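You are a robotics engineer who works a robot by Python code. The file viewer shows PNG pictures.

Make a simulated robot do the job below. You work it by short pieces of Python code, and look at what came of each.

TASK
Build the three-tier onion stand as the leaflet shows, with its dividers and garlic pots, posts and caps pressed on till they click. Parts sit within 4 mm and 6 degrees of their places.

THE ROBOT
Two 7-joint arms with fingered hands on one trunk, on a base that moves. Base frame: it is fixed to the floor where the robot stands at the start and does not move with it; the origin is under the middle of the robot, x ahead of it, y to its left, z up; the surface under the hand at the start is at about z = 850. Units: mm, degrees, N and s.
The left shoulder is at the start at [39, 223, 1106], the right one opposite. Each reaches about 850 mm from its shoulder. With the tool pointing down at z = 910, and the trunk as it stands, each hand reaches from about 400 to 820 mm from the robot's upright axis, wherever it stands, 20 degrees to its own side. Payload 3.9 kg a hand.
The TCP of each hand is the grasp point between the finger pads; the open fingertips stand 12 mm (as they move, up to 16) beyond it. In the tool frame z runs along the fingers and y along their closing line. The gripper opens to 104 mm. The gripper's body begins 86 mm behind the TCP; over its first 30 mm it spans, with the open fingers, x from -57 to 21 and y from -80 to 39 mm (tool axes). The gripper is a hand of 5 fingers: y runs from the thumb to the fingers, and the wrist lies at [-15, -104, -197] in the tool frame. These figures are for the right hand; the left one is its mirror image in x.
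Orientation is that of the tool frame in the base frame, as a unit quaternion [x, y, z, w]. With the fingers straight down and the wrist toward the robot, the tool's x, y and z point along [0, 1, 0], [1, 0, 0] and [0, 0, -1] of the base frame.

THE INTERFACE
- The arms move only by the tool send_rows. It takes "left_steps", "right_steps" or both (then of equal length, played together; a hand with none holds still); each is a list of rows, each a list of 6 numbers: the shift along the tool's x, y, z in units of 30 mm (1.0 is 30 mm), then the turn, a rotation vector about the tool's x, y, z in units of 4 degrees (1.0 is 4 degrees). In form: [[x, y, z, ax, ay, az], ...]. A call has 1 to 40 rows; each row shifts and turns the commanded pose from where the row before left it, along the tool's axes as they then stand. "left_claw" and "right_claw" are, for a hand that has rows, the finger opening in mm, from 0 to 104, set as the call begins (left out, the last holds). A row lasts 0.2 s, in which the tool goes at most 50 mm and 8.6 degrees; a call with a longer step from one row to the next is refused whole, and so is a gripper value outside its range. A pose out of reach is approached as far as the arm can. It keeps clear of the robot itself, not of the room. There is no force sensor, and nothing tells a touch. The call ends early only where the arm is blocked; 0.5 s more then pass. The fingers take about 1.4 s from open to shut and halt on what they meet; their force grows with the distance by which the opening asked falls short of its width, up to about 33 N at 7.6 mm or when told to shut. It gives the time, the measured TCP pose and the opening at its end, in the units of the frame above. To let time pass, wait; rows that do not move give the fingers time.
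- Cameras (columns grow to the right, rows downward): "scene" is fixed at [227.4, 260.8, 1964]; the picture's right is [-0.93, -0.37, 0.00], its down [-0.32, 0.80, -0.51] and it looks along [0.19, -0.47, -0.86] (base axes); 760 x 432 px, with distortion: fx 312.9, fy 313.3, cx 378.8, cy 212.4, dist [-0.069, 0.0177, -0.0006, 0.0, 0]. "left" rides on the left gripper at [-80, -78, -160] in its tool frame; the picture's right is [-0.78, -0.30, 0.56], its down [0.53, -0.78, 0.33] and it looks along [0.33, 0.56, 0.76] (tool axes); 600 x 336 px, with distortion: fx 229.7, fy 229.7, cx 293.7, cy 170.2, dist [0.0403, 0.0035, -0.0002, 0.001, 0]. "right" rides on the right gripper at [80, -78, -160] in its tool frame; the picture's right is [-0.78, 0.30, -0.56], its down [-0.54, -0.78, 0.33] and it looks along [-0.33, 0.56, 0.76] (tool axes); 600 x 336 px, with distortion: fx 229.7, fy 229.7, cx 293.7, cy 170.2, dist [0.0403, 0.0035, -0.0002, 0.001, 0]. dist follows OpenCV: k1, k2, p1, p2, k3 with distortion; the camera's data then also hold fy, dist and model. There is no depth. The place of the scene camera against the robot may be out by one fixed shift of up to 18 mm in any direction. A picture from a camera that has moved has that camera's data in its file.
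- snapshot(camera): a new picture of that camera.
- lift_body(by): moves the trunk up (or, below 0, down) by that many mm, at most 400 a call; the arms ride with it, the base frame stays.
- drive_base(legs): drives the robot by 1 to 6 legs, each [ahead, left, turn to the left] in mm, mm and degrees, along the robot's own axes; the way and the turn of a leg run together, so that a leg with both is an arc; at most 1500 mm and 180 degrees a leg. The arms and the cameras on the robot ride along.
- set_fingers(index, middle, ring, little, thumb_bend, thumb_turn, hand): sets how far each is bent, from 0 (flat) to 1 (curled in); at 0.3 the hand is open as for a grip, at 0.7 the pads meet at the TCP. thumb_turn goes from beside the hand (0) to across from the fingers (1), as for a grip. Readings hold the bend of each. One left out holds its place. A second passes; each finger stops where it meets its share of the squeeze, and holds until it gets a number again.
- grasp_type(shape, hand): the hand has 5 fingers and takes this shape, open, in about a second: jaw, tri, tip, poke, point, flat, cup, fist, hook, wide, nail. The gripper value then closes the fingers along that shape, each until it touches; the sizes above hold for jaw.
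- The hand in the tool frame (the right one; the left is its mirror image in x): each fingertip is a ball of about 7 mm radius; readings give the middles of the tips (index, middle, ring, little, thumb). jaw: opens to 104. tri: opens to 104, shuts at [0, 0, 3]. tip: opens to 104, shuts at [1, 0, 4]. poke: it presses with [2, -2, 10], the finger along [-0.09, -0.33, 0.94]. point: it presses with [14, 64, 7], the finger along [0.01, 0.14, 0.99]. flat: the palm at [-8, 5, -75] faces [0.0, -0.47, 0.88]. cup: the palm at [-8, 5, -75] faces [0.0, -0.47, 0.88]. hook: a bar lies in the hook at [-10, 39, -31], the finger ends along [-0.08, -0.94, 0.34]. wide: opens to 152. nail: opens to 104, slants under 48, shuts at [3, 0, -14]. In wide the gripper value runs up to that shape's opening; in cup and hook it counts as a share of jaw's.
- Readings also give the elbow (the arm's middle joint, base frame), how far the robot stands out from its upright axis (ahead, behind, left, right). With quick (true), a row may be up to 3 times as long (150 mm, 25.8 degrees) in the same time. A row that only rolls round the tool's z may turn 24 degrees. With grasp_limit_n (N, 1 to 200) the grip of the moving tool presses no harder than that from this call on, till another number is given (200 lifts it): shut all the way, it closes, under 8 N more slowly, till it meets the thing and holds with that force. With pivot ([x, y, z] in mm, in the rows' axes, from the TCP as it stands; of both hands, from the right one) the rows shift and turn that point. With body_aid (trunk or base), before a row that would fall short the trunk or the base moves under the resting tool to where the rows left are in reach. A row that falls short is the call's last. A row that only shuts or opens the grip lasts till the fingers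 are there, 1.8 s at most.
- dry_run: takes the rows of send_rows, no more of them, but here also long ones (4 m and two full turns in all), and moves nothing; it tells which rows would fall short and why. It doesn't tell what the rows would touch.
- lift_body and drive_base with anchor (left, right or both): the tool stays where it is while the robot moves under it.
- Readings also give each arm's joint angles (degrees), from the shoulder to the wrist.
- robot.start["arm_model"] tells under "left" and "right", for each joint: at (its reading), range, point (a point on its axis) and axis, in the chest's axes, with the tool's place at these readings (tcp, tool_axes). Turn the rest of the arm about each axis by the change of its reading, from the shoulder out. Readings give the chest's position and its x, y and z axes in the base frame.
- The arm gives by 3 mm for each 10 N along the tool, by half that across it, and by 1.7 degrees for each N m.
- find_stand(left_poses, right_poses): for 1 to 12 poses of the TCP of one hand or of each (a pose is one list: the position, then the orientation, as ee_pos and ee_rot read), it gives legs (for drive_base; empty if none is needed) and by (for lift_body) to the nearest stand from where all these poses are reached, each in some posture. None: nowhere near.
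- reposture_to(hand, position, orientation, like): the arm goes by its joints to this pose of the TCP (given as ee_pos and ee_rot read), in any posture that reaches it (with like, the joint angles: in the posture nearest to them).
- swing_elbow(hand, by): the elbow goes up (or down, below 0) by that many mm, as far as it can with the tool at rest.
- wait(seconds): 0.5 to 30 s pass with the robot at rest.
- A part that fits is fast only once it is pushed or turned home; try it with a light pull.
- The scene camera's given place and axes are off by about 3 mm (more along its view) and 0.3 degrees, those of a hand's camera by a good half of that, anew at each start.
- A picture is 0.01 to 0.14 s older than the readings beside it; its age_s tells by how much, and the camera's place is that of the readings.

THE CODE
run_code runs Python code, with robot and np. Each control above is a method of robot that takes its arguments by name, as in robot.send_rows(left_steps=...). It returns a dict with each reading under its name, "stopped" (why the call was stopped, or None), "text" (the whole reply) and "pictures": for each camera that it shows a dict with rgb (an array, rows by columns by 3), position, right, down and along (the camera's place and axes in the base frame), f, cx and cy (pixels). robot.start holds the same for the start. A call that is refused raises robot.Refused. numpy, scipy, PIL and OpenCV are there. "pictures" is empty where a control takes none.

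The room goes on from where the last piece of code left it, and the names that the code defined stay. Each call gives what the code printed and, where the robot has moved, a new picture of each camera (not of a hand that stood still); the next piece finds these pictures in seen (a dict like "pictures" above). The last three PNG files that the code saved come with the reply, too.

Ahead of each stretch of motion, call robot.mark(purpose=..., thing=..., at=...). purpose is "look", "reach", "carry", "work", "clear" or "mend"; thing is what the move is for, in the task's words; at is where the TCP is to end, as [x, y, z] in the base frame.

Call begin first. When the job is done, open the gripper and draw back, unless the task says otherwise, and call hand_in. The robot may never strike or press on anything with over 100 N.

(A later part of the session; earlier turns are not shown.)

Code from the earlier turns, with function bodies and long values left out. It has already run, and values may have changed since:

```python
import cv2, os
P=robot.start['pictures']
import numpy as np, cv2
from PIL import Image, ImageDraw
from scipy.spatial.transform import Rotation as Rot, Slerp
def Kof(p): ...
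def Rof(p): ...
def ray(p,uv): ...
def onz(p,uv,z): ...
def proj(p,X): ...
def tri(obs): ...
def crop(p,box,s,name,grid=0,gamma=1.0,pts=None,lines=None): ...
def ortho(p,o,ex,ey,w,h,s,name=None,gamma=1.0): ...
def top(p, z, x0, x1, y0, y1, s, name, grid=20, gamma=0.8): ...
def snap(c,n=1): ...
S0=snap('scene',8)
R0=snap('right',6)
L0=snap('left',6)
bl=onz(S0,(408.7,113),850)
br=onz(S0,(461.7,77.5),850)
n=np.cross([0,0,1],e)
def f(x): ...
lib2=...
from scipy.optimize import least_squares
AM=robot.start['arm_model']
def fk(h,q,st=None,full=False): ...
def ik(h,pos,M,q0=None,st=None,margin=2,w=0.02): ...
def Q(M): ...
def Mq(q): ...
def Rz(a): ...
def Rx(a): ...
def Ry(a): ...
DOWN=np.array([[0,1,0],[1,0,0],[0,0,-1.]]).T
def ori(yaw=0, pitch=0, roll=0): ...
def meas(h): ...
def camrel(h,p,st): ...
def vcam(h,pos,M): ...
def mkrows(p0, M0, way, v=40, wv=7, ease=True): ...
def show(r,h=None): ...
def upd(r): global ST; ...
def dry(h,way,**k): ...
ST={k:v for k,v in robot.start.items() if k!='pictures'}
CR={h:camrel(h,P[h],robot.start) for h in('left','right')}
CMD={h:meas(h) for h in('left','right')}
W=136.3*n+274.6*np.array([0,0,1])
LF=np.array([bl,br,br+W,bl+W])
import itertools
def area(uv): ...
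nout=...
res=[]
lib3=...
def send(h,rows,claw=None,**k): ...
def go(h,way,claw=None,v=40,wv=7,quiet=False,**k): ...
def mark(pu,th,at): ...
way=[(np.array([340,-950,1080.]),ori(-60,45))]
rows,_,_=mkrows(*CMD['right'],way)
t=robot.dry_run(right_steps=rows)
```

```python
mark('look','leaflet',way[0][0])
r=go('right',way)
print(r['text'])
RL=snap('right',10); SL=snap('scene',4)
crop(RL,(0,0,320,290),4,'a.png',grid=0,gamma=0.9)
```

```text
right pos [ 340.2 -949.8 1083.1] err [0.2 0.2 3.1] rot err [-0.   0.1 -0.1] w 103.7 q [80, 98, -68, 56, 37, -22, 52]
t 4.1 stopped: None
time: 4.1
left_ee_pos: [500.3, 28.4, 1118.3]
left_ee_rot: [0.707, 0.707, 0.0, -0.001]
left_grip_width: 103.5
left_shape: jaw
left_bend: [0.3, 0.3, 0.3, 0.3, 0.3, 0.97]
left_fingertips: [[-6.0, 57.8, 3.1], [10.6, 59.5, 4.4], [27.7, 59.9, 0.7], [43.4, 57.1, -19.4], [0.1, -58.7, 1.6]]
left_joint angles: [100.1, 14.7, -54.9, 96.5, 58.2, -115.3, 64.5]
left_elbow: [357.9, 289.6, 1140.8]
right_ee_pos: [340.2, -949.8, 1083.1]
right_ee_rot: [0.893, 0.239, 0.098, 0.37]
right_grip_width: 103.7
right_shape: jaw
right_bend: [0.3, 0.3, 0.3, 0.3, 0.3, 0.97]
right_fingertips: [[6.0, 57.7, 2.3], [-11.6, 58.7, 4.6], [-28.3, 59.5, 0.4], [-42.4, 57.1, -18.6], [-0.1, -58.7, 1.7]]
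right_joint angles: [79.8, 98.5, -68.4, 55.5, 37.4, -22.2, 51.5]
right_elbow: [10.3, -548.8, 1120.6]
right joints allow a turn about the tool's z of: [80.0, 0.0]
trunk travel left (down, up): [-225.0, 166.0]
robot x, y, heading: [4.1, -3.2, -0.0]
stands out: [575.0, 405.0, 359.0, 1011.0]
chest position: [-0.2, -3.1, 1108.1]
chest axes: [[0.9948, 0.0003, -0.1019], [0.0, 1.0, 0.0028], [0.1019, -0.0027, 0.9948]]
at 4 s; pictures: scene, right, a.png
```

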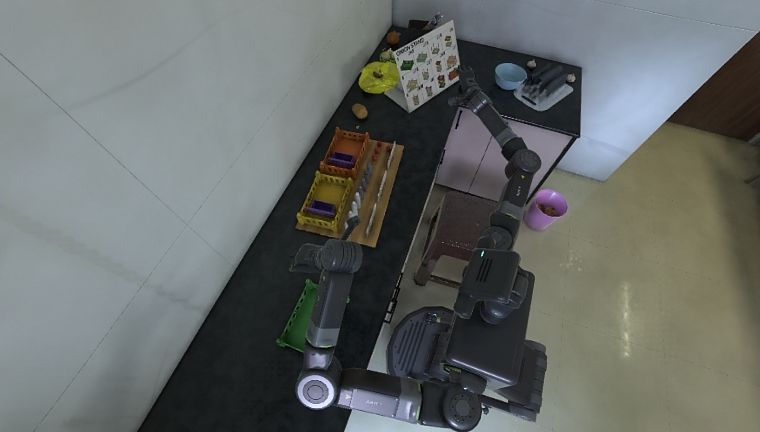

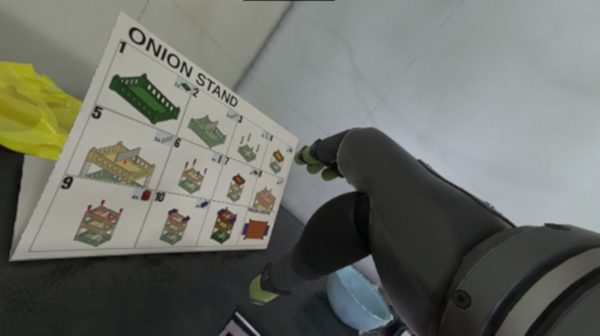

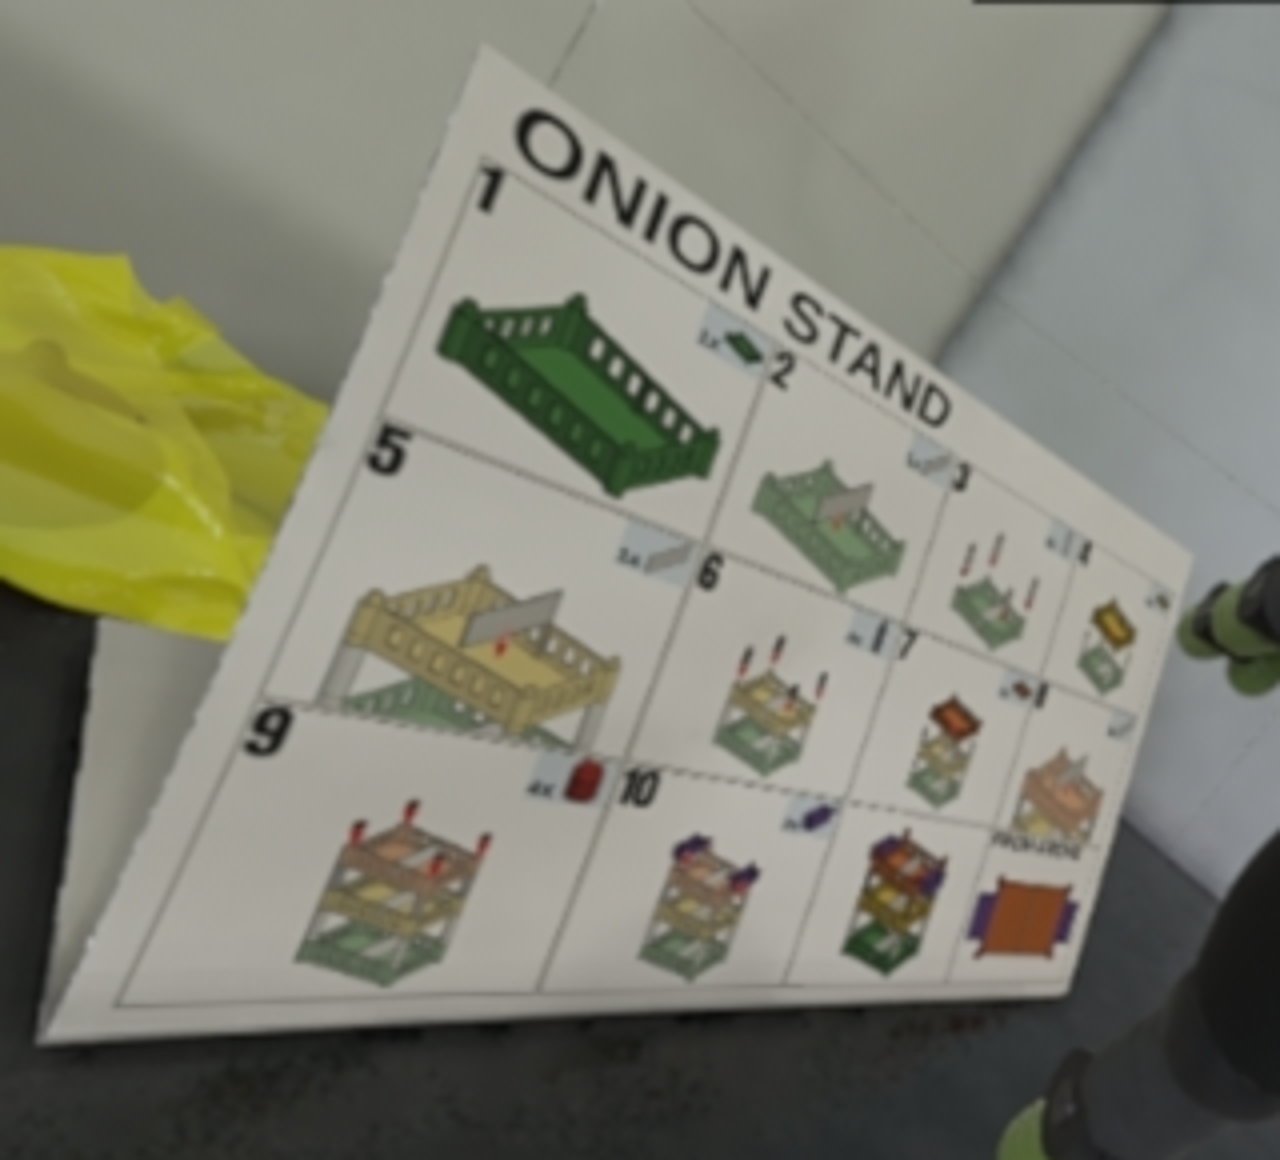

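```python
c4=[(9,261),(267,248.5),(298,138),(120.5,10.5)]
cs=[(408.7,113),(461.7,77.5),(452,19.5),(392.5,51)]
X4=np.array([tri([(RL,a),(S0,b)])[0] for a,b in zip(c4,cs)]); print(X4)
# homography on undistorted rays
nrm=cv2.undistortPoints(np.array(c4,float).reshape(-1,1,2),Kof(RL),np.array(RL['dist'])).reshape(-1,2)
s=4; Wd,Hd=432*s,306*s
H=cv2.getPerspectiveTransform(np.float32([(0,Hd),(Wd,Hd),(Wd,0),(0,0)]),np.float32(nrm))
U,V=np.meshgrid(np.arange(Wd),np.arange(Hd)); h=np.c_[U.ravel(),V.ravel(),np.ones(U.size)]@H.T
h/=h[:,2:]; uv=proj(RL,RL['position']+h@Rof(RL)*100).reshape(Hd,Wd,2).astype(np.float32)
def sharp(a,s=1.0,k=1.2): return a+k*(a-cv2.GaussianBlur(a,(0,0),s))
im=cv2.remap(sharp(RL['rgb'].astype(np.float32)),uv[...,0],uv[...,1],cv2.INTER_LANCZOS4)
im=np.clip(im*1.3,0,255).astype(np.uint8); Image.fromarray(im).save('a.png')
Image.fromarray(im[820:,430:]).resize((1947,606),Image.BICUBIC).save('b.png')
```

```text
[[  547.9  -951.3   846. ]
 [  364.9 -1368.4   833.1]
 [  489.6 -1399.2  1124. ]
 [  674.  -1013.   1124.5]]
at 4 s; pictures: a.png, b.png
```

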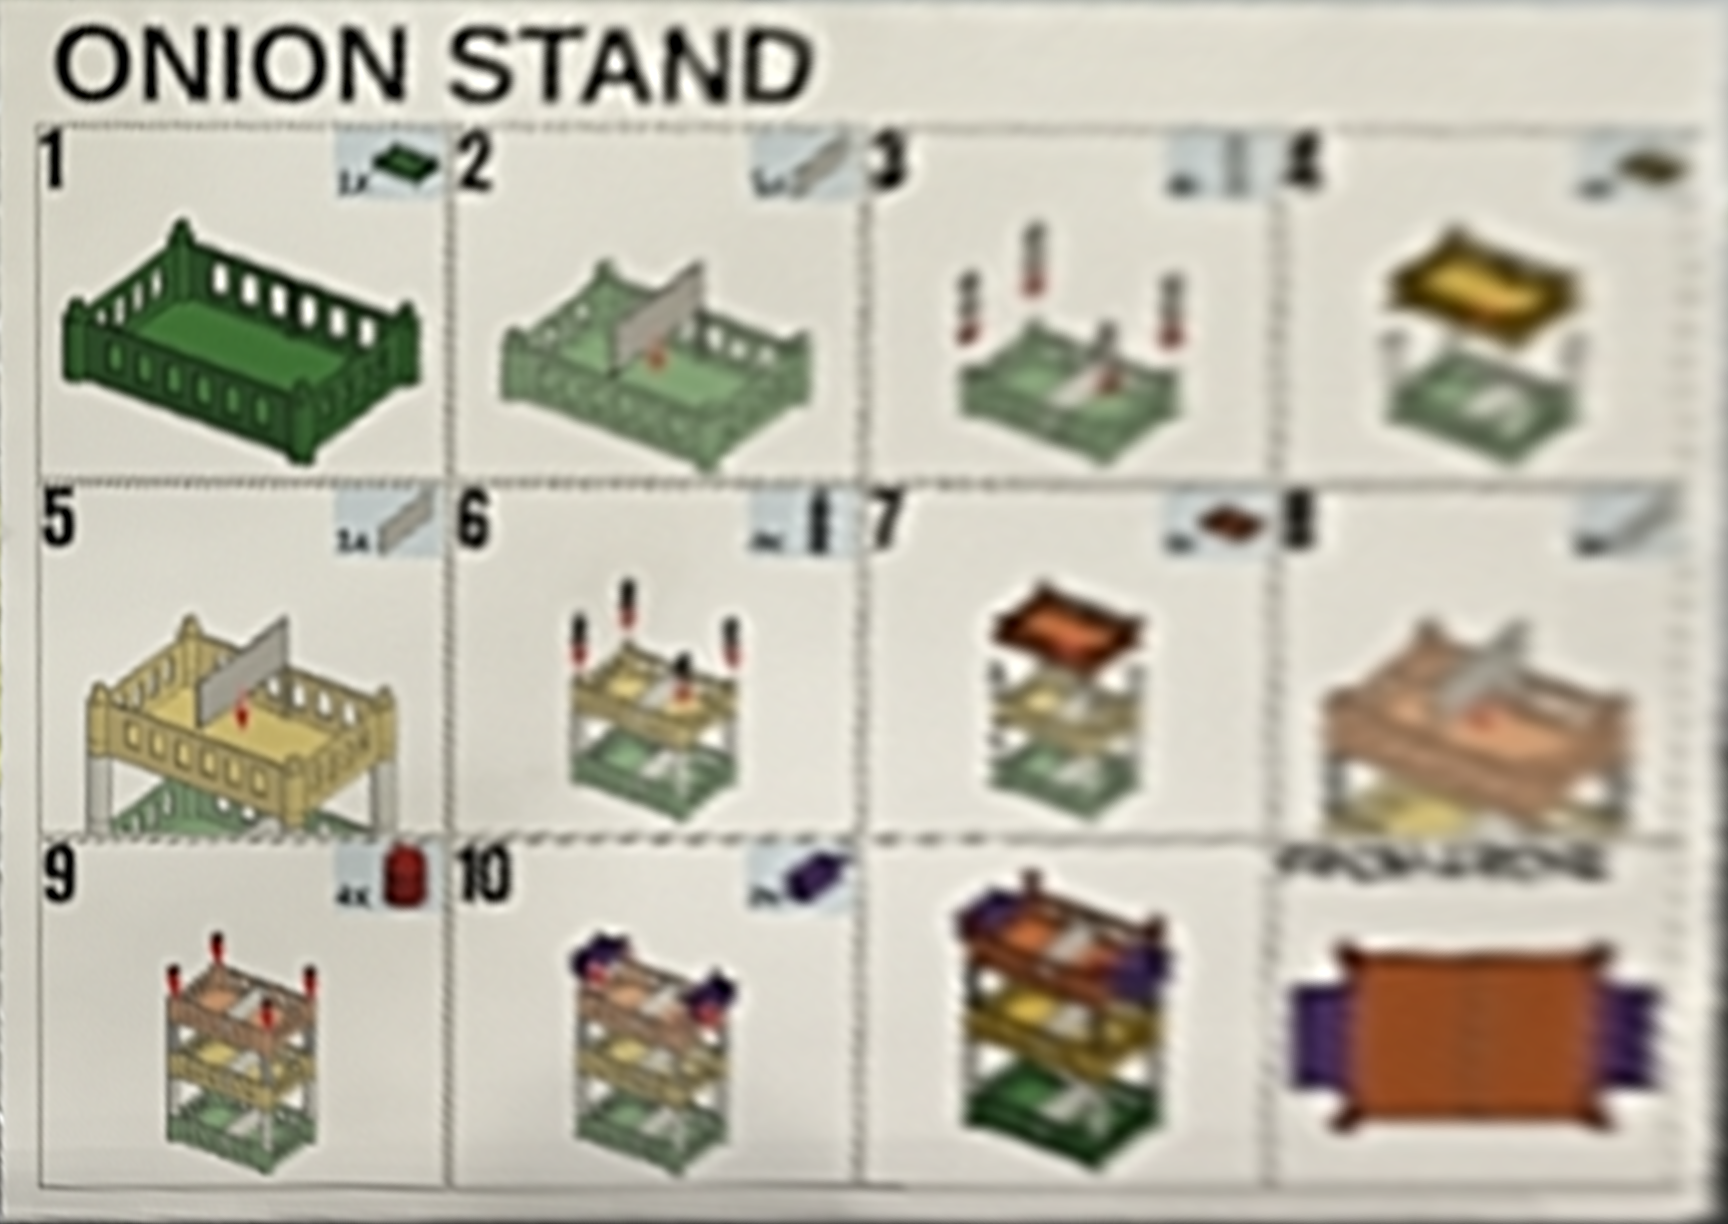

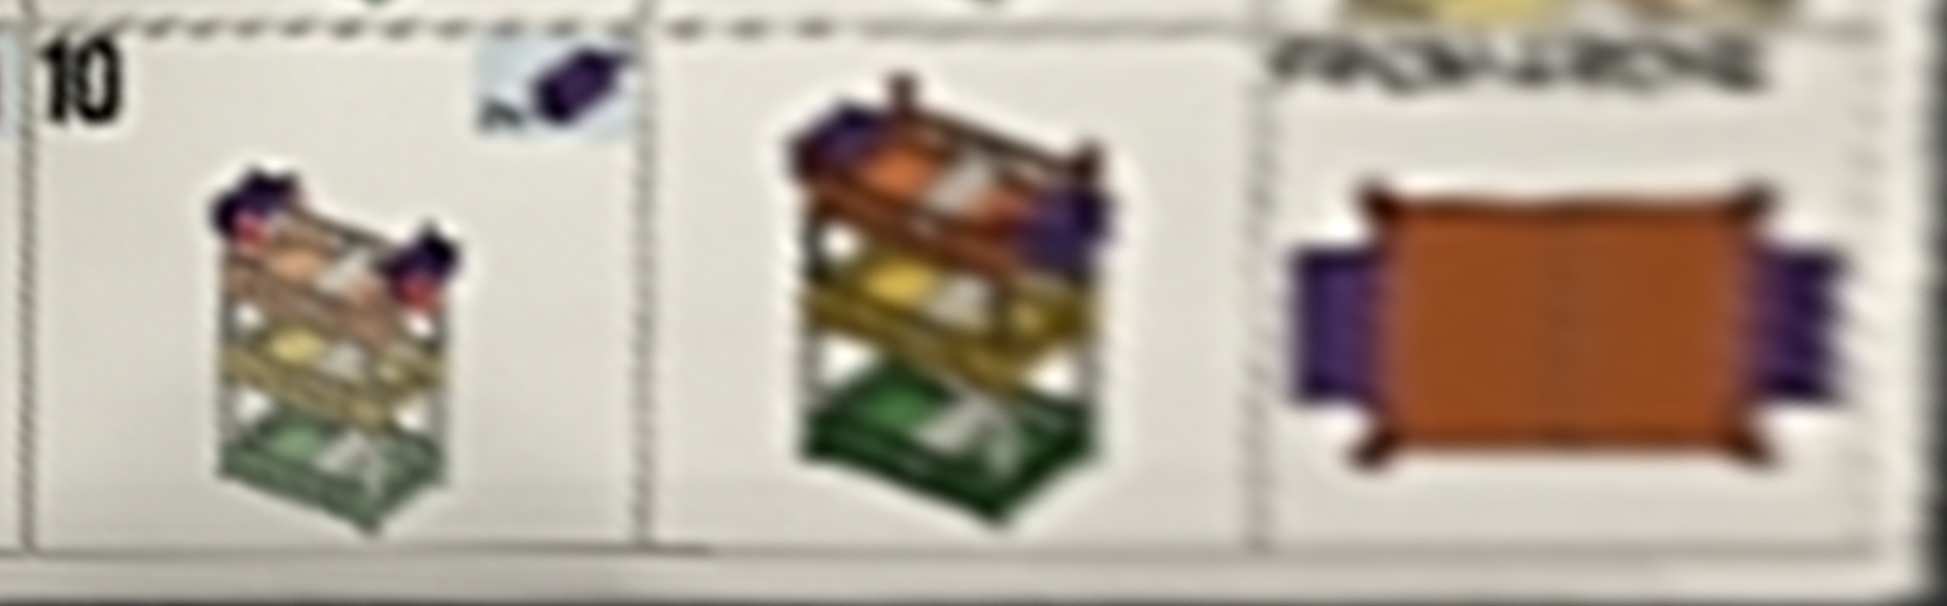

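```python
top(SL,0,-700,500,-1000,500,0.7,'a.png',grid=100,gamma=0.6)
top(SL,200,-700,500,-1000,500,0.7,'b.png',grid=100,gamma=0.6)
top(SL,895,400,850,-750,300,1.4,'c.png',grid=50,gamma=0.7)
poses=[list(p)+list(Q(ori(y))) for p,y in [((600,-690,875),-35),((705,-565,900),7),((520,-630,890),7),((590,245,960),40),((445,245,960),45),((520,130,890),90),((520,130,1010),0),((590,245,1130),40)]]
print(robot.find_stand(right_poses=[[float(x) for x in p] for p in poses])['text'])
```

```text
legs: [[0.0, -150.0, 0.0], [0.0, 0.0, 60.0]]
by: 0.0
at 4 s; pictures: scene, a.png, b.png, c.png
```

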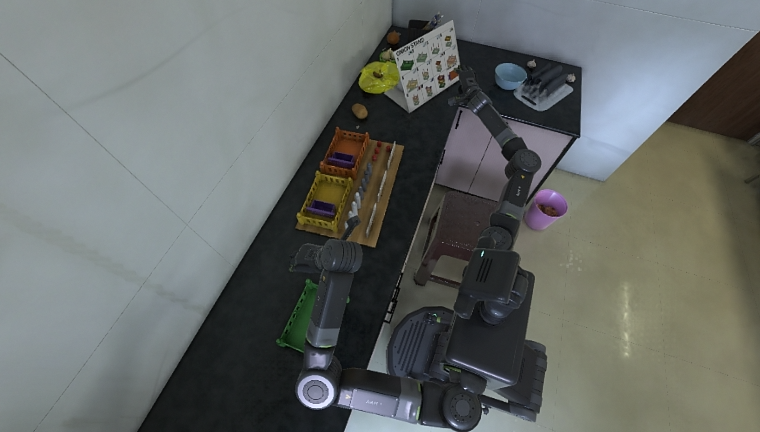

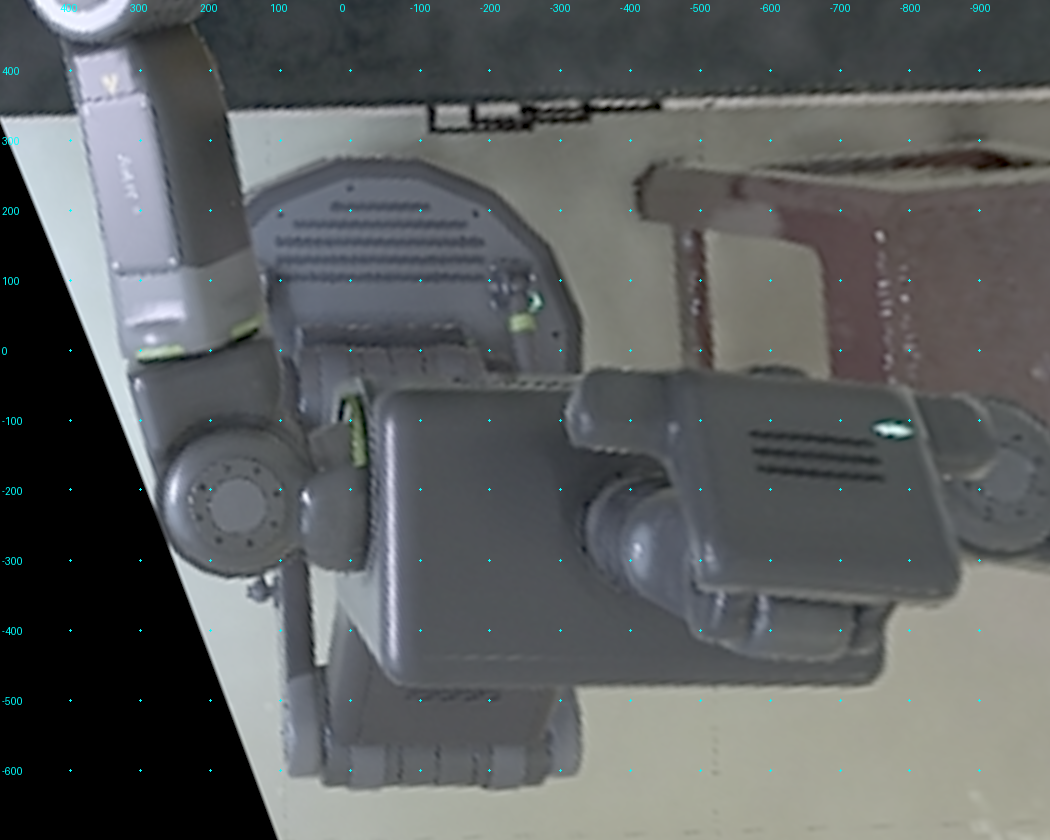

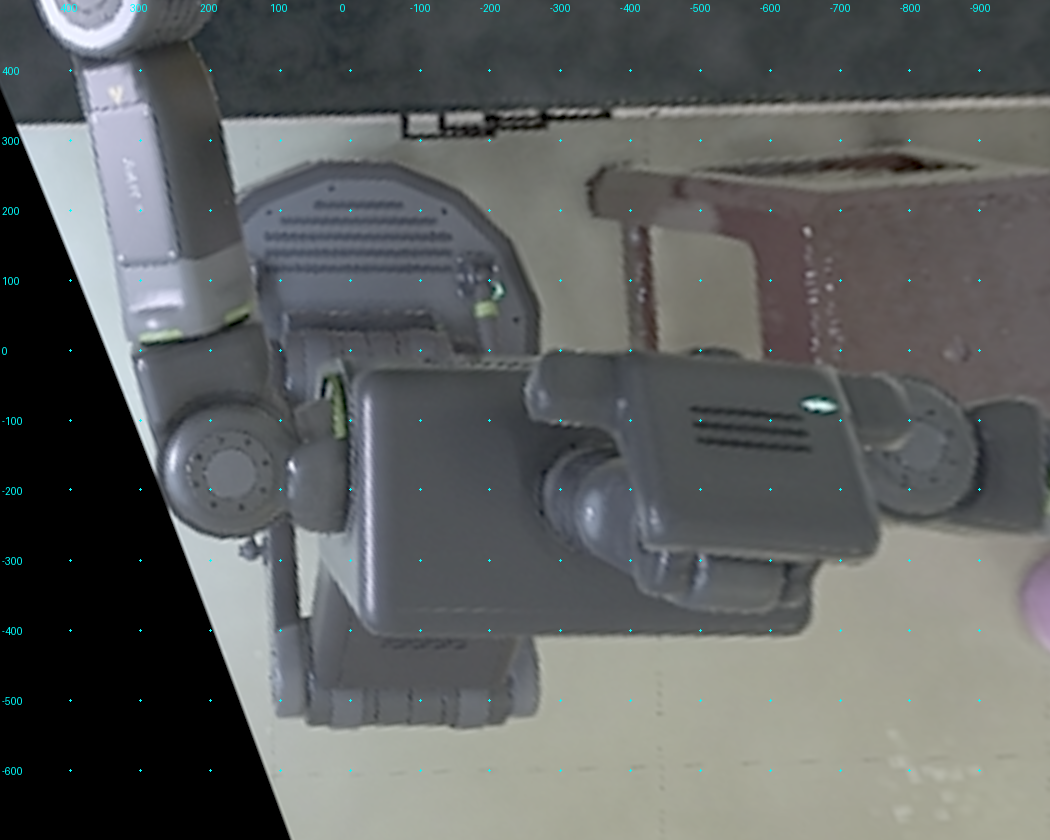

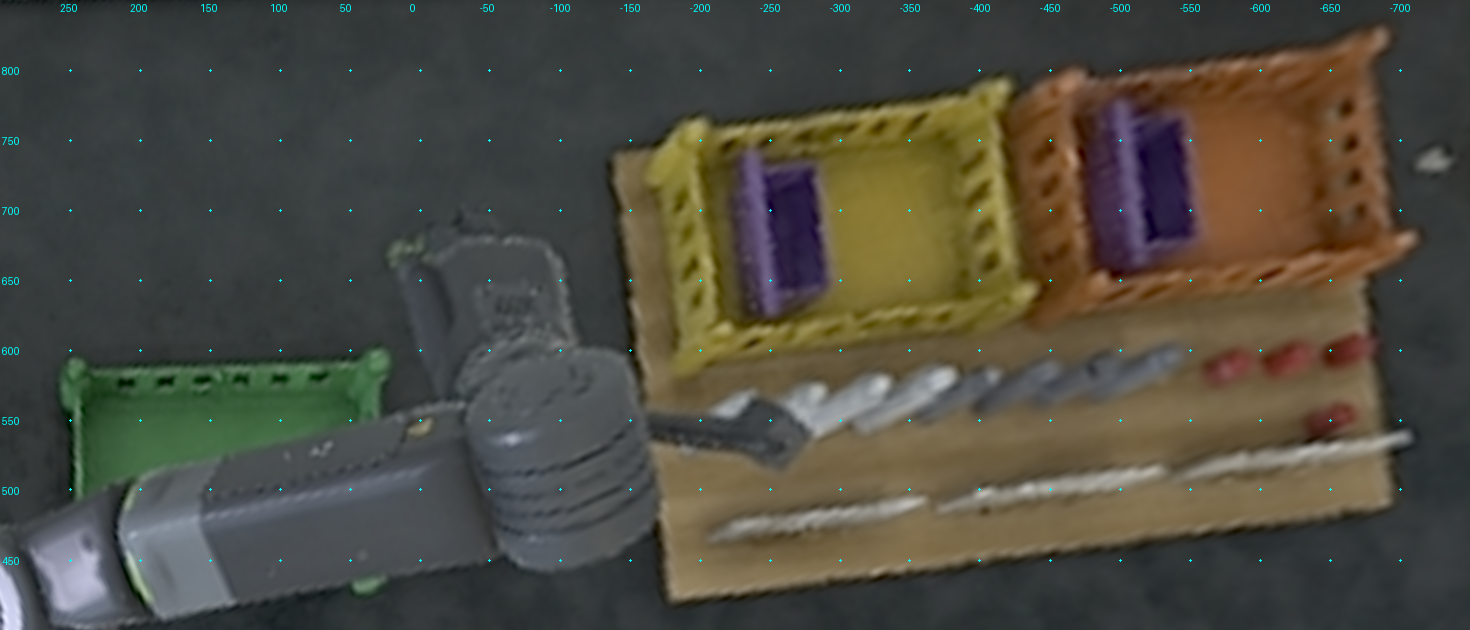

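```python
def stbase(dx,dy,th,dz=0):
    s=dict(ST); b=np.array([4.1,-3.2,0]); R=Rz(th)
    s['chest position']=R@(np.array(robot.start['chest position'])-b)+b+[dx,dy,dz]
    s['chest axes']=(R@np.array(robot.start['chest axes']).T).T
    return s
seeds={'right':[[32,111,14,111,110,-85,25],[80,50,-50,70,60,-70,0],[90,20,-40,80,60,-90,30],[60,80,-30,60,70,-70,0],[100,10,55,96,-58,-110,-60],[80,60,40,70,100,-70,0]],
       'left':[[100,15,-55,96,58,-115,64],[80,50,-50,70,60,-70,0],[32,111,14,111,110,-85,25],[60,80,-30,60,70,-70,0],[80,60,40,70,100,-70,0]]}
def best(h,p,M,s,margin=6):
    o=[ik(h,np.array(p,float),M,q,s,margin=margin) for q in seeds[h][:3]]
    return min(o,key=lambda a:a[1])
keys={'cap':((600,-680,875),-30),'oTc':((710,-565,895),7),'oTn':((635,-572,895),7),'div3':((520,-630,890),7),'pFL':((590,245,960),40),'pNL':((445,245,960),45),'div':((520,130,890),90),'Tc':((520,130,1010),0),'Tn':((450,130,1010),0),'Tc2':((520,130,1140),0),'cFL':((590,245,1150),40),'div_3':((520,130,1150),90)}
for dx,dy,th,dz in [(0,0,0,0),(0,0,20,0),(0,0,35,0),(0,-50,35,0),(0,0,50,0),(0,-60,50,0),(0,0,35,100)]:
    s=stbase(dx,dy,th,dz)
    print((dx,dy,th,dz),{k:int(best('right',p,ori(y),s)[1]) for k,(p,y) in keys.items()})
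```

```text
(0, 0, 0, 0) {'cap': 0, 'oTc': 33, 'oTn': 0, 'div3': 0, 'pFL': 16, 'pNL': 0, 'div': 0, 'Tc': 0, 'Tn': 0, 'Tc2': 0, 'cFL': 38, 'div_3': 0}
(0, 0, 20, 0) {'cap': 0, 'oTc': 2, 'oTn': 0, 'div3': 0, 'pFL': 0, 'pNL': 0, 'div': 0, 'Tc': 0, 'Tn': 0, 'Tc2': 0, 'cFL': 0, 'div_3': 0}
(0, 0, 35, 0) {'cap': 0, 'oTc': 0, 'oTn': 0, 'div3': 0, 'pFL': 0, 'pNL': 0, 'div': 0, 'Tc': 0, 'Tn': 0, 'Tc2': 0, 'cFL': 0, 'div_3': 0}
(0, -50, 35, 0) {'cap': 0, 'oTc': 0, 'oTn': 0, 'div3': 0, 'pFL': 0, 'pNL': 0, 'div': 0, 'Tc': 0, 'Tn': 0, 'Tc2': 0, 'cFL': 0, 'div_3': 0}
(0, 0, 50, 0) {'cap': 0, 'oTc': 0, 'oTn': 0, 'div3': 0, 'pFL': 0, 'pNL': 0, 'div': 0, 'Tc': 0, 'Tn': 0, 'Tc2': 0, 'cFL': 0, 'div_3': 0}
(0, -60, 50, 0) {'cap': 0, 'oTc': 0, 'oTn': 0, 'div3': 0, 'pFL': 0, 'pNL': 0, 'div': 0, 'Tc': 0, 'Tn': 0, 'Tc2': 0, 'cFL': 0, 'div_3': 0}
(0, 0, 35, 100) {'cap': 0, 'oTc': 0, 'oTn': 0, 'div3': 0, 'pFL': 0, 'pNL': 0, 'div': 0, 'Tc': 0, 'Tn': 0, 'Tc2': 0, 'cFL': 0, 'div_3': 0}
at 4 s; pictures: none, as the robot has not moved
```

```python
feat={'yFL':((416.6,55.2),(202.5,36.5)),'yNL':((493.8,98.1),(174.5,77.5)),'w1':((547.2,110.4),(161.5,87)),'bc':((400.9,87.5),(187.7,46.3)),'crumb':((421.8,150.1),(131,64))}
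for k,(a,b) in feat.items(): print(k,tri([(L0,a),(R0,b)]))
print('wall',onz(L0,[(436,0),(290,121)],850))
print('green',onz(L0,[(346.5,197.5),(393.5,286)],905))
s30=stbase(0,0,30)
box=np.array([(x,y,z) for x in(440,590) for y in(20,245) for z in (890,1030)],float)
handpts=np.array([(x,y,z) for x in(-24,58) for y in(-68,74) for z in(11,-100)]+[(-100,-78,-160),(15,-104,-197)],float)
res=[]
for yaw,pitch,roll,x,y,z in itertools.product((-60,-45,-30,-15),(15,30,45,60),(-30,-15,0),(450,500,550),(420,470,520),(980,1030,1080)):
    M=ori(yaw,pitch,roll); pos=np.array([x,y,z],float); c=vcam('left',pos,M); uv=proj(c,box)
    hp=pos+handpts@M.T
    if hp[:,1].min()<385 or hp[:,2].min()<930: continue
    if uv[:,0].min()<330 or uv[:,0].max()>595 or uv[:,1].min()<5 or uv[:,1].max()>330: continue
    q,e_=ik('left',pos,M,None,s30,margin=8)
    if e_<2 and q[3]>25: res.append((np.linalg.norm(c['position']-[520,130,960]),yaw,pitch,roll,pos,c['position'],q.round(),uv.min(0),uv.max(0)))
res.sort(key=lambda a:a[0])
for r in res[:12]: print(r)
```

```text
yFL (array([ 724.2, -182.3,  932.5]), [0.2, 0.1])
yNL (array([ 587.5, -200.5,  929.9]), [0.5, 0.4])
w1 (array([ 530.8, -206.5,  960. ]), [0.4, 0.3])
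bc (array([ 744.6, -151.5,  859.6]), [0.0, 0.0])
crumb (array([ 607.8, -108.9,  855.9]), [0.1, 0.1])
wall [[ 887.5 -307.7  850. ]
 [ 878.4   93.4  850. ]]
green [[580.5  36.  905. ]
 [435.3  33.9 905. ]]
(np.float64(459.2701821477938), -45, 60, -30, array([ 450.,  420., 1030.]), array([ 277.8,  501. , 1081. ]), array([ 55.,  11.,  10.,  68.,  94., -84., -33.]), array([352.7, 164.5]), array([545.5, 308. ]))
(np.float64(488.4793803306857), -45, 60, 0, array([ 450.,  470., 1030.]), array([ 265.8,  539. , 1041.9]), array([ 62.,  15.,  10.,  54.,  97., -91., -68.]), array([369.3,  60.6]), array([588.2, 224.8]))
(np.float64(489.12502953616826), -30, 15, -30, array([ 450.,  470., 1030.]), array([ 346.2,  526.5, 1187.6]), array([ 86.,  20., -24.,  34.,  87., -98., -34.]), array([349.9,  33.2]), array([540.2, 186.8]))
(np.float64(489.6098458817107), -45, 45, 0, array([ 450.,  470., 1030.]), array([ 272.3,  532.5, 1087.8]), array([ 66.,  20.,  -1.,  56.,  93., -91., -62.]), array([347.9,  17.4]), array([536.8, 186.9]))
(np.float64(490.0093745012046), -30, 30, -30, array([ 450.,  470., 1030.]), array([ 310.6,  526.7, 1157.2]), array([ 72.,  23., -12.,  54.,  90., -89., -27.]), array([372.2,  77.3]), array([580.4, 224.2]))
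(np.float64(493.70129929727074), -45, 60, -15, array([ 450.,  470., 1030.]), array([ 270. ,  543.2, 1062.6]), array([ 62.,  15.,  10.,  53.,  97., -89., -54.]), array([373.2, 108.6]), array([585.4, 258.8]))
(np.float64(496.94920116683085), -45, 30, -15, array([ 450.,  470., 1030.]), array([ 307.3,  538.1, 1147.5]), array([ 80.,  21., -16.,  40.,  91., -97., -52.]), array([330.1,  25.6]), array([484.5, 178.1]))
(np.float64(499.1660389147262), -45, 45, -15, array([ 450.,  470., 1030.]), array([ 284.9,  545.1, 1106.9]), array([ 70.,  20.,  -3.,  48.,  95., -92., -52.]), array([351.8,  68.4]), array([525.6, 214.6]))
(np.float64(500.5245624348774), -45, 60, -30, array([ 450.,  470., 1030.]), array([ 277.8,  551. , 1081. ]), array([ 61.,  16.,   9.,  53.,  97., -87., -40.]), array([374.9, 162.3]), array([561.4, 294.2]))
(np.float64(504.97716250778956), -45, 45, 0, array([ 450.,  470., 1080.]), array([ 272.3,  532.5, 1137.8]), array([ 72.,  20.,  -2.,  56.,  93., -91., -57.]), array([363.5,  45.1]), array([551.3, 207.3]))
(np.float64(509.44876714949845), -45, 45, -30, array([ 450.,  470., 1030.]), array([ 300.5,  560.7, 1120.8]), array([ 73.,  20.,  -5.,  40.,  96., -94., -42.]), array([353.5, 120.1]), array([512. , 244.5]))
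(np.float64(512.1764603142899), -30, 30, -30, array([ 450.,  470., 1080.]), array([ 310.6,  526.7, 1207.2]), array([ 78.,  23., -13.,  52.,  90., -91., -24.]), array([372. , 103.1]), array([563.5, 248.5]))
at 4 s; pictures: none, as the robot has not moved
```

```python
b0=np.array([4.1,-3.2,0])
post=np.array([480,-600,1000.]); pre=Rz(-30)@(post-b0)+b0
way=[(pre,ori(7-30))]
print(pre,dry('right',way))
print(best('right',post,ori(7),s30))
```

```text
[ 117.8 -758.  1000. ] every row is in reach
right fingertips at the last pose, as now bent (base frame): [[173.0, -773.0, 1000.0], [168.0, -789.0, 999.0], [161.0, -805.0, 1003.0], [153.0, -818.0, 1022.0], [63.0, -733.0, 1001.0]]
(array([110. , 125.4, -72.2,  77.5,  91.7, -83.7, -26.8]), 0.011624267066622689)
at 4 s; pictures: scene
```

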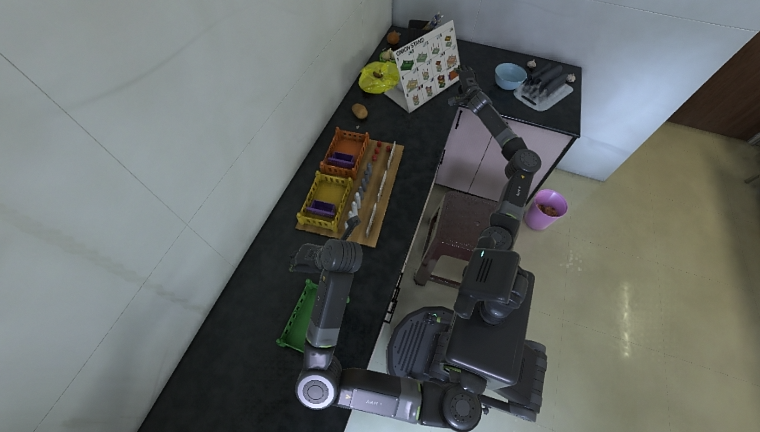

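```python
mark('reach','divider',post)
r=go('right',way)
R1=snap('right',6)
r=upd(robot.drive_base(legs=[[0,0,30]])); print(r['text'])
CMD={h:meas(h) for h in CMD}
R2=snap('right',8); L2=snap('left',8); S2=snap('scene',6)
crop(R2,(0,0,400,336),3.5,'a.png',grid=20,gamma=0.8)
crop(L2,(250,0,600,336),3.5,'b.png',grid=20,gamma=0.8)
crop(R1,(0,0,400,336),3.5,'c.png',grid=20,gamma=0.8)
```

```text
right pos [ 118.1 -756.6 1004.9] err [0.3 1.4 4.9] rot err [ 0.   0.  -0.2] w 103.7 q [84, 131, -73, 78, 114, -66, -30]
t 6.4 stopped: None
time: 8.3
left_ee_pos: [415.6, 273.9, 1118.6]
left_ee_rot: [0.5, 0.866, 0.001, -0.001]
left_grip_width: 103.5
left_shape: jaw
left_bend: [0.3, 0.3, 0.3, 0.3, 0.3, 0.97]
left_fingertips: [[-6.0, 57.8, 3.1], [10.6, 59.5, 4.4], [27.7, 59.9, 0.7], [43.4, 57.1, -19.4], [0.1, -58.7, 1.6]]
left_joint angles: [100.0, 14.6, -55.0, 96.5, 58.1, -115.3, 64.5]
left_elbow: [165.9, 429.6, 1140.2]
right_ee_pos: [479.1, -597.0, 1003.0]
right_ee_rot: [0.664, 0.748, -0.001, 0.0]
right_grip_width: 103.7
right_shape: jaw
right_bend: [0.3, 0.3, 0.3, 0.3, 0.3, 0.97]
right_fingertips: [[6.0, 57.7, 2.3], [-11.6, 58.7, 4.6], [-28.3, 59.5, 0.4], [-42.4, 57.1, -18.6], [-0.1, -58.7, 1.7]]
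right_joint angles: [83.4, 131.3, -73.0, 78.4, 114.3, -66.5, -30.3]
right_elbow: [106.1, -495.5, 1154.8]
trunk travel left (down, up): [-224.0, 167.0]
robot x, y, heading: [2.0, 1.2, 30.0]
stands out: [574.0, 406.0, 359.0, 828.0]
chest position: [0.1, -3.5, 1109.0]
chest axes: [[0.8615, 0.4977, -0.1002], [-0.5, 0.866, 0.0025], [0.088, 0.048, 0.995]]
at 8 s; pictures: scene, right, left, a.png, b.png, c.png
```

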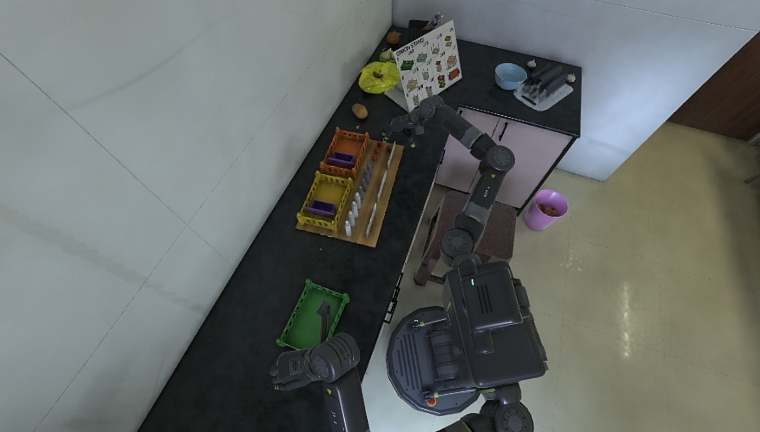

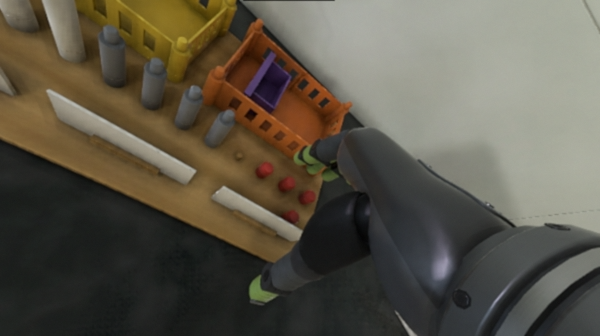

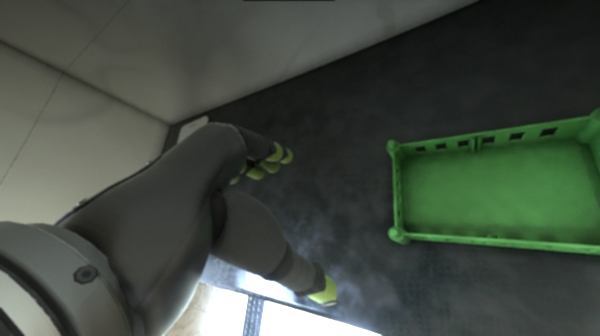

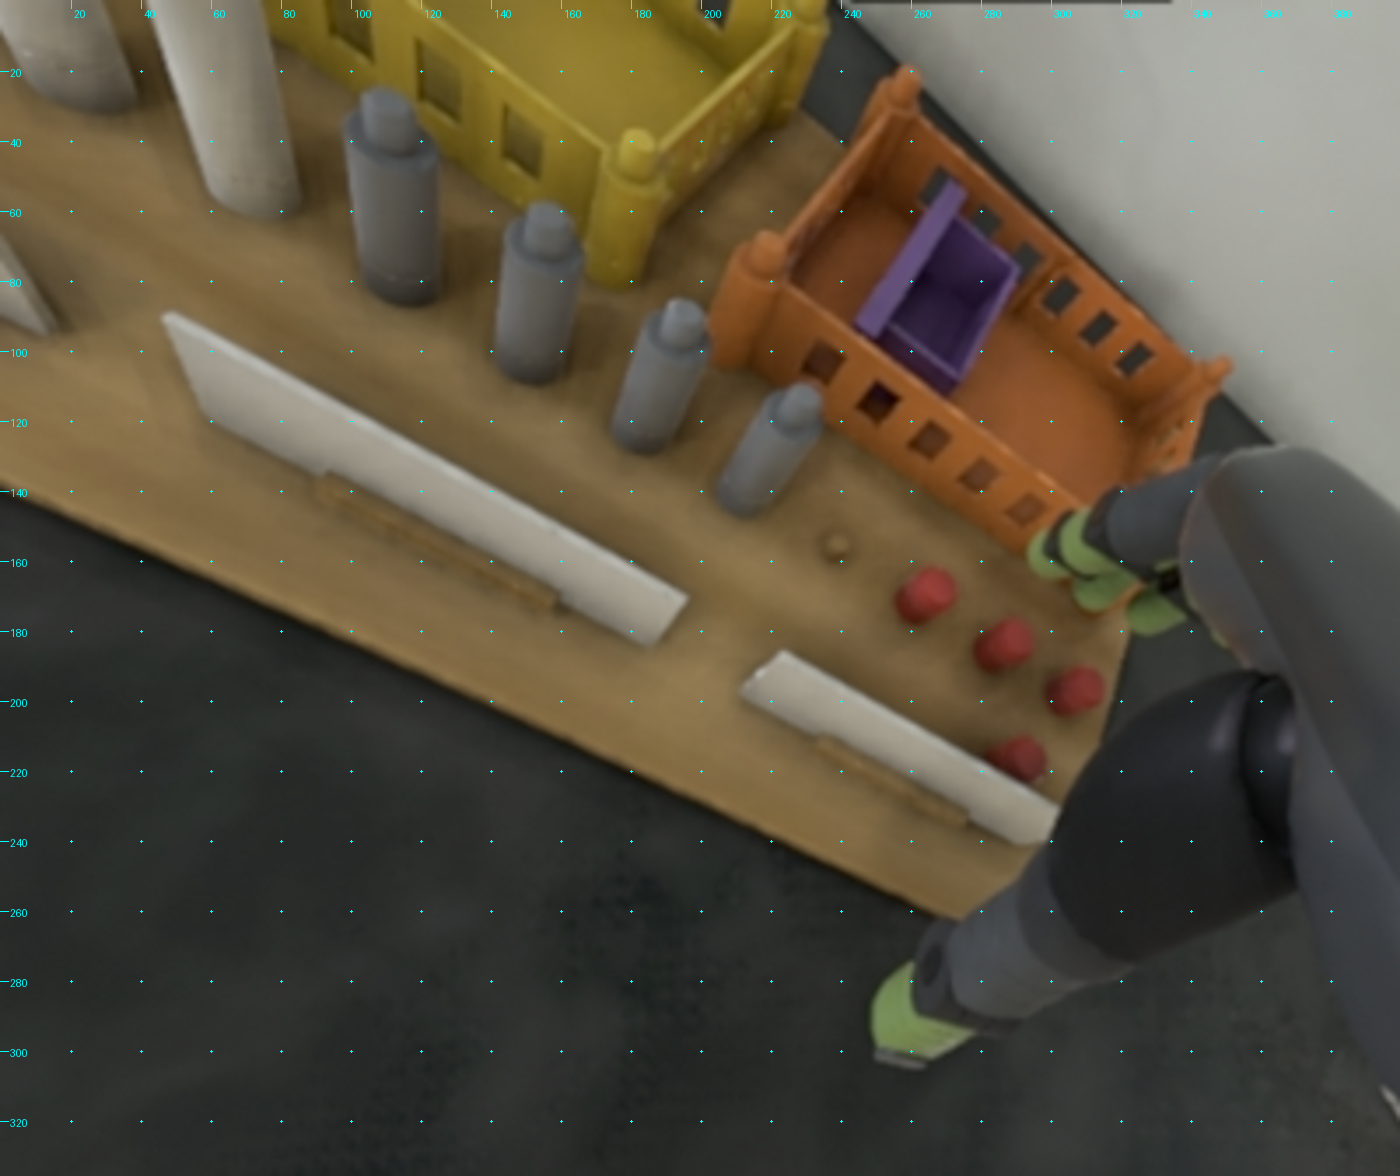

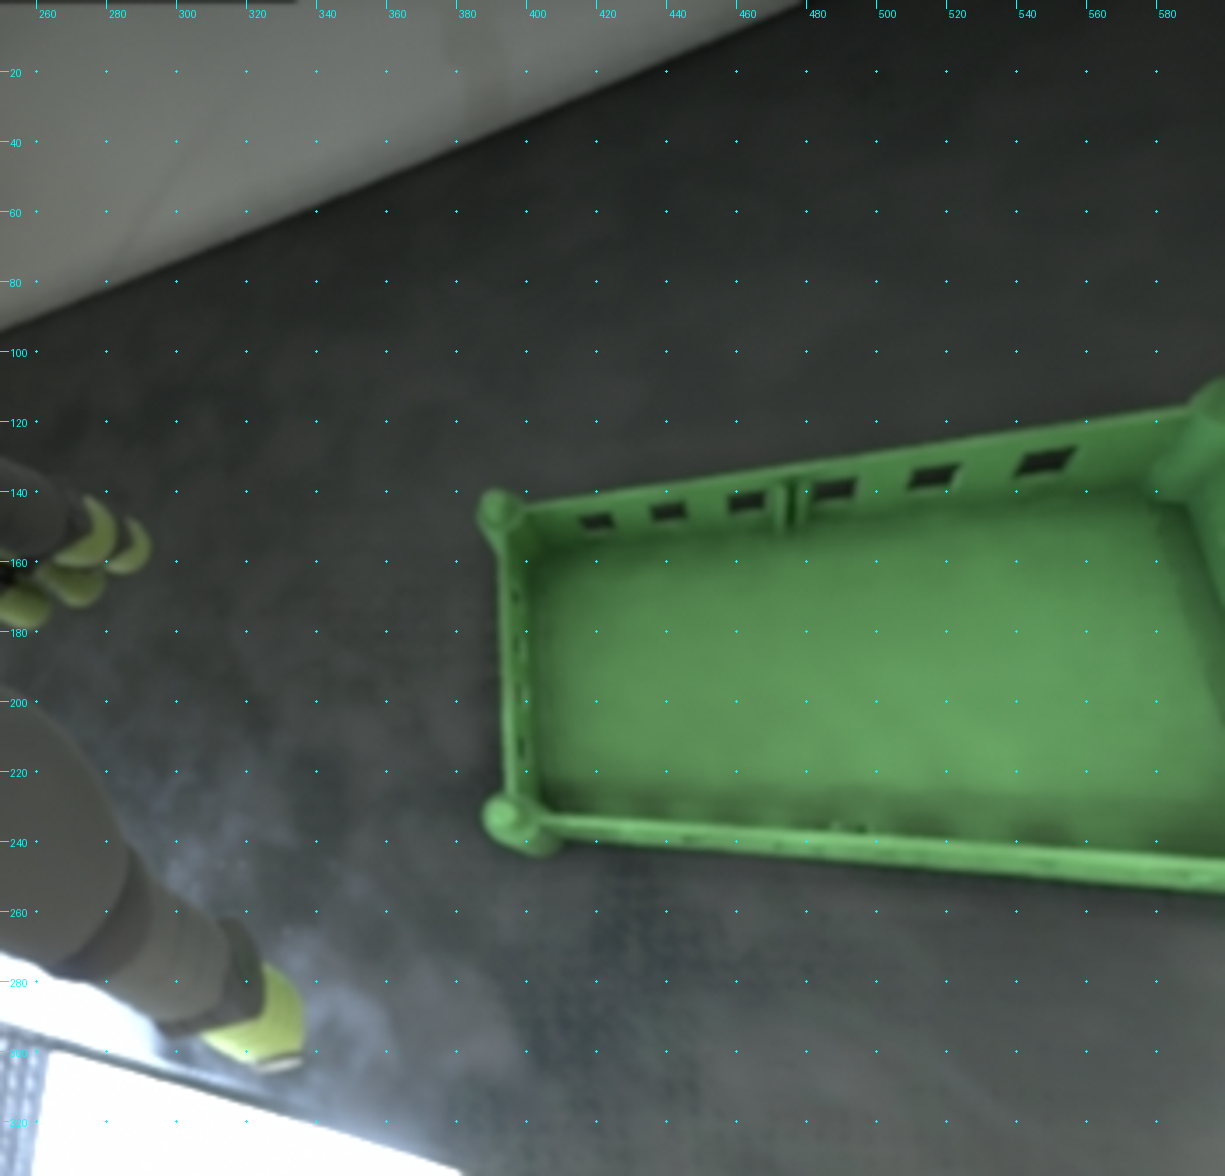

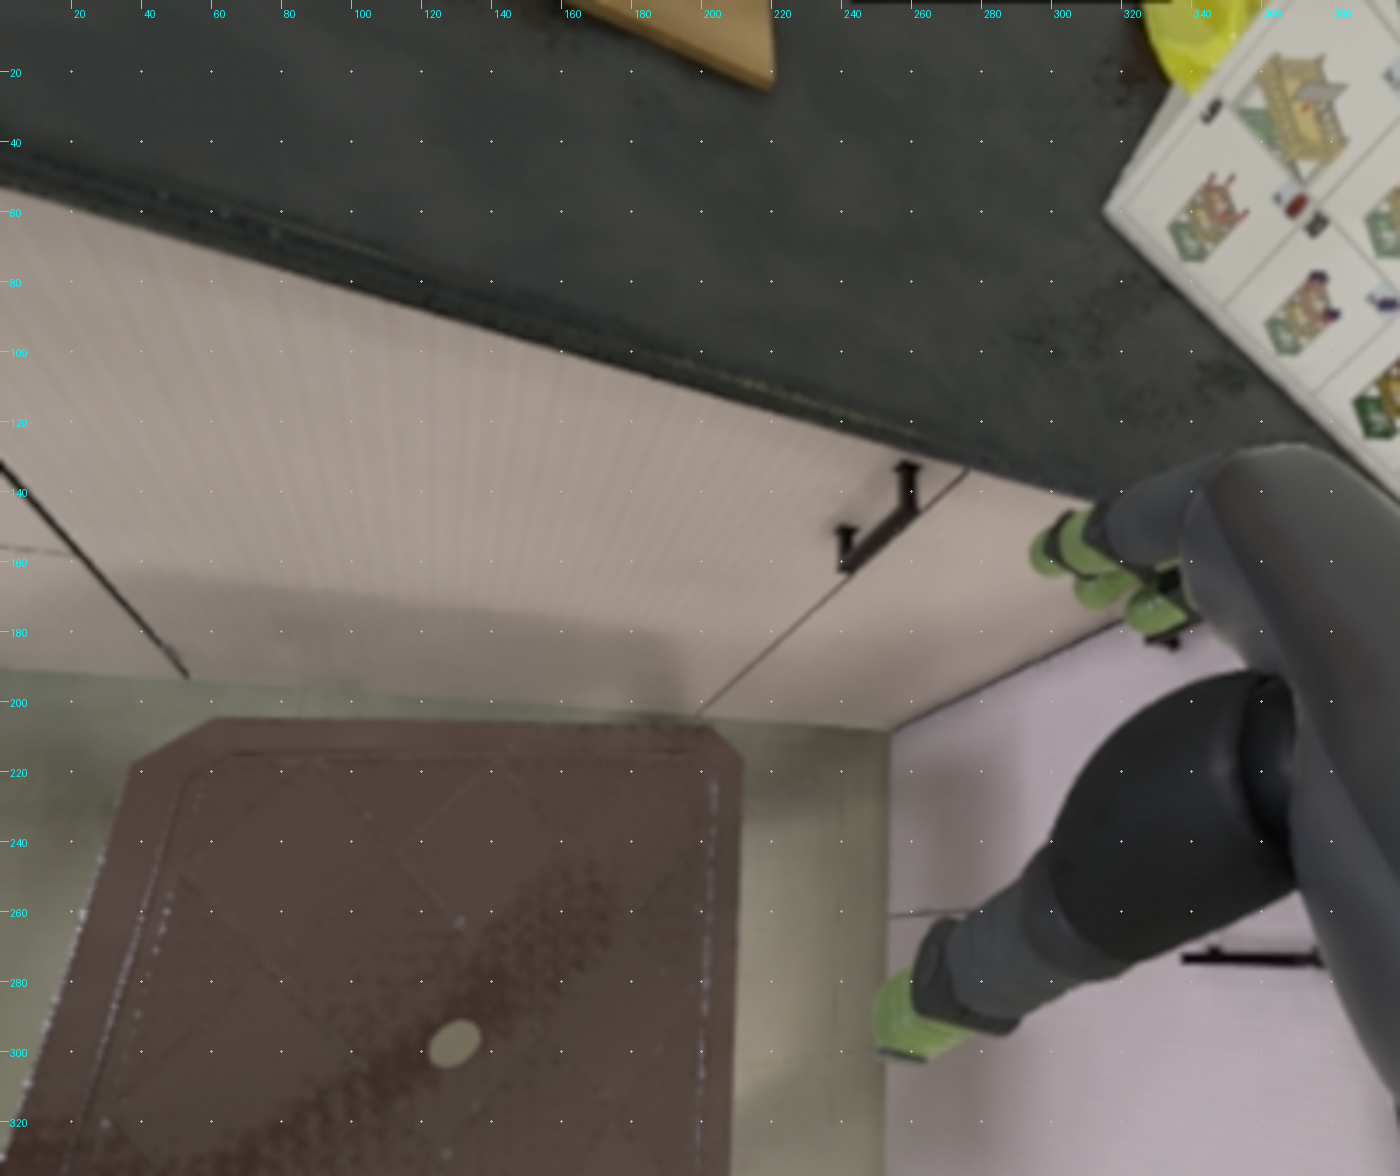

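```python
np.set_printoptions(precision=2)
print(camrel('right',R2,ST)[0],CR['right'][0],camrel('left',L2,ST)[0],CR['left'][0])
print(np.degrees(Rot.from_matrix(camrel('right',R2,ST)[1]@CR['right'][1].T).as_rotvec()),np.degrees(Rot.from_matrix(camrel('left',L2,ST)[1]@CR['left'][1].T).as_rotvec()))
f2={'d2tl':((47.5,89.5),(229.5,172.3)),'d2tr':((195.2,170.1),(284,197.5)),'d2br':((185.8,184.4),(274,203)),'d2bl':((58,118),(222.3,180.3)),'d3tl':((223.2,185.8),(296,202.8)),'d3bl':((211.2,197.2),(286.3,208.3))}
for k,(a,b) in f2.items(): print(k,tri([(R2,a),(R0,b)]), onz(R2,a,860 if 'b' in k else 902))
print(robot.snapshot(camera='right').keys())
print(open('now.json').read()[:600]); print(os.listdir('pics')[:10])
crop(S2,(265,270,365,360),10,'a.png',grid=10,gamma=0.7)
crop(L2,(440,115,520,165),14,'b.png',grid=10,gamma=0.8)
crop(R2,(200,10,360,160),8,'c.png',grid=10,gamma=0.8)
```

```text
[  79.75  -78.71 -161.99] [  79.93  -75.77 -161.39] [ -81.59  -76.8  -161.58] [ -81.4  -79.2 -161. ]
[-0.28  0.17 -0.25] [-0.04 -0.09  0.12]
d2tl (array([ 482.94, -381.12,  911.52]), [0.8, 0.3]) [ 485.65 -375.95  902.  ]
d2tr (array([ 500.62, -513.92,  911.46]), [0.2, 0.1]) [ 504.43 -513.49  902.  ]
d2br (array([ 498.18, -514.69,  865.74]), [0.4, 0.2]) [ 499.72 -514.6   860.  ]
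d2bl (array([ 480.51, -382.38,  866.9 ]), [0.4, 0.2]) [ 482.16 -379.2   860.  ]
d3tl (array([ 506.27, -548.24,  909.59]), [0.5, 0.2]) [ 509.08 -548.98  902.  ]
d3bl (array([ 501.41, -548.34,  870.  ]), [0.1, 0.1]) [ 504.98 -549.1   860.  ]
dict_keys(['stopped', 'text', 'taken', 'pictures'])
{"scene": "pics/075_scene", "right": "pics/075_right", "left": "pics/075_left"}
['001_scene.png', '065_left.png', '014_right.json', '001_right.png', '056_right.png', '028_right.json', '015_right.json', '036_scene.png', '068_left.json', '022_scene.json']
at 8 s; pictures: a.png, b.png, c.png
```

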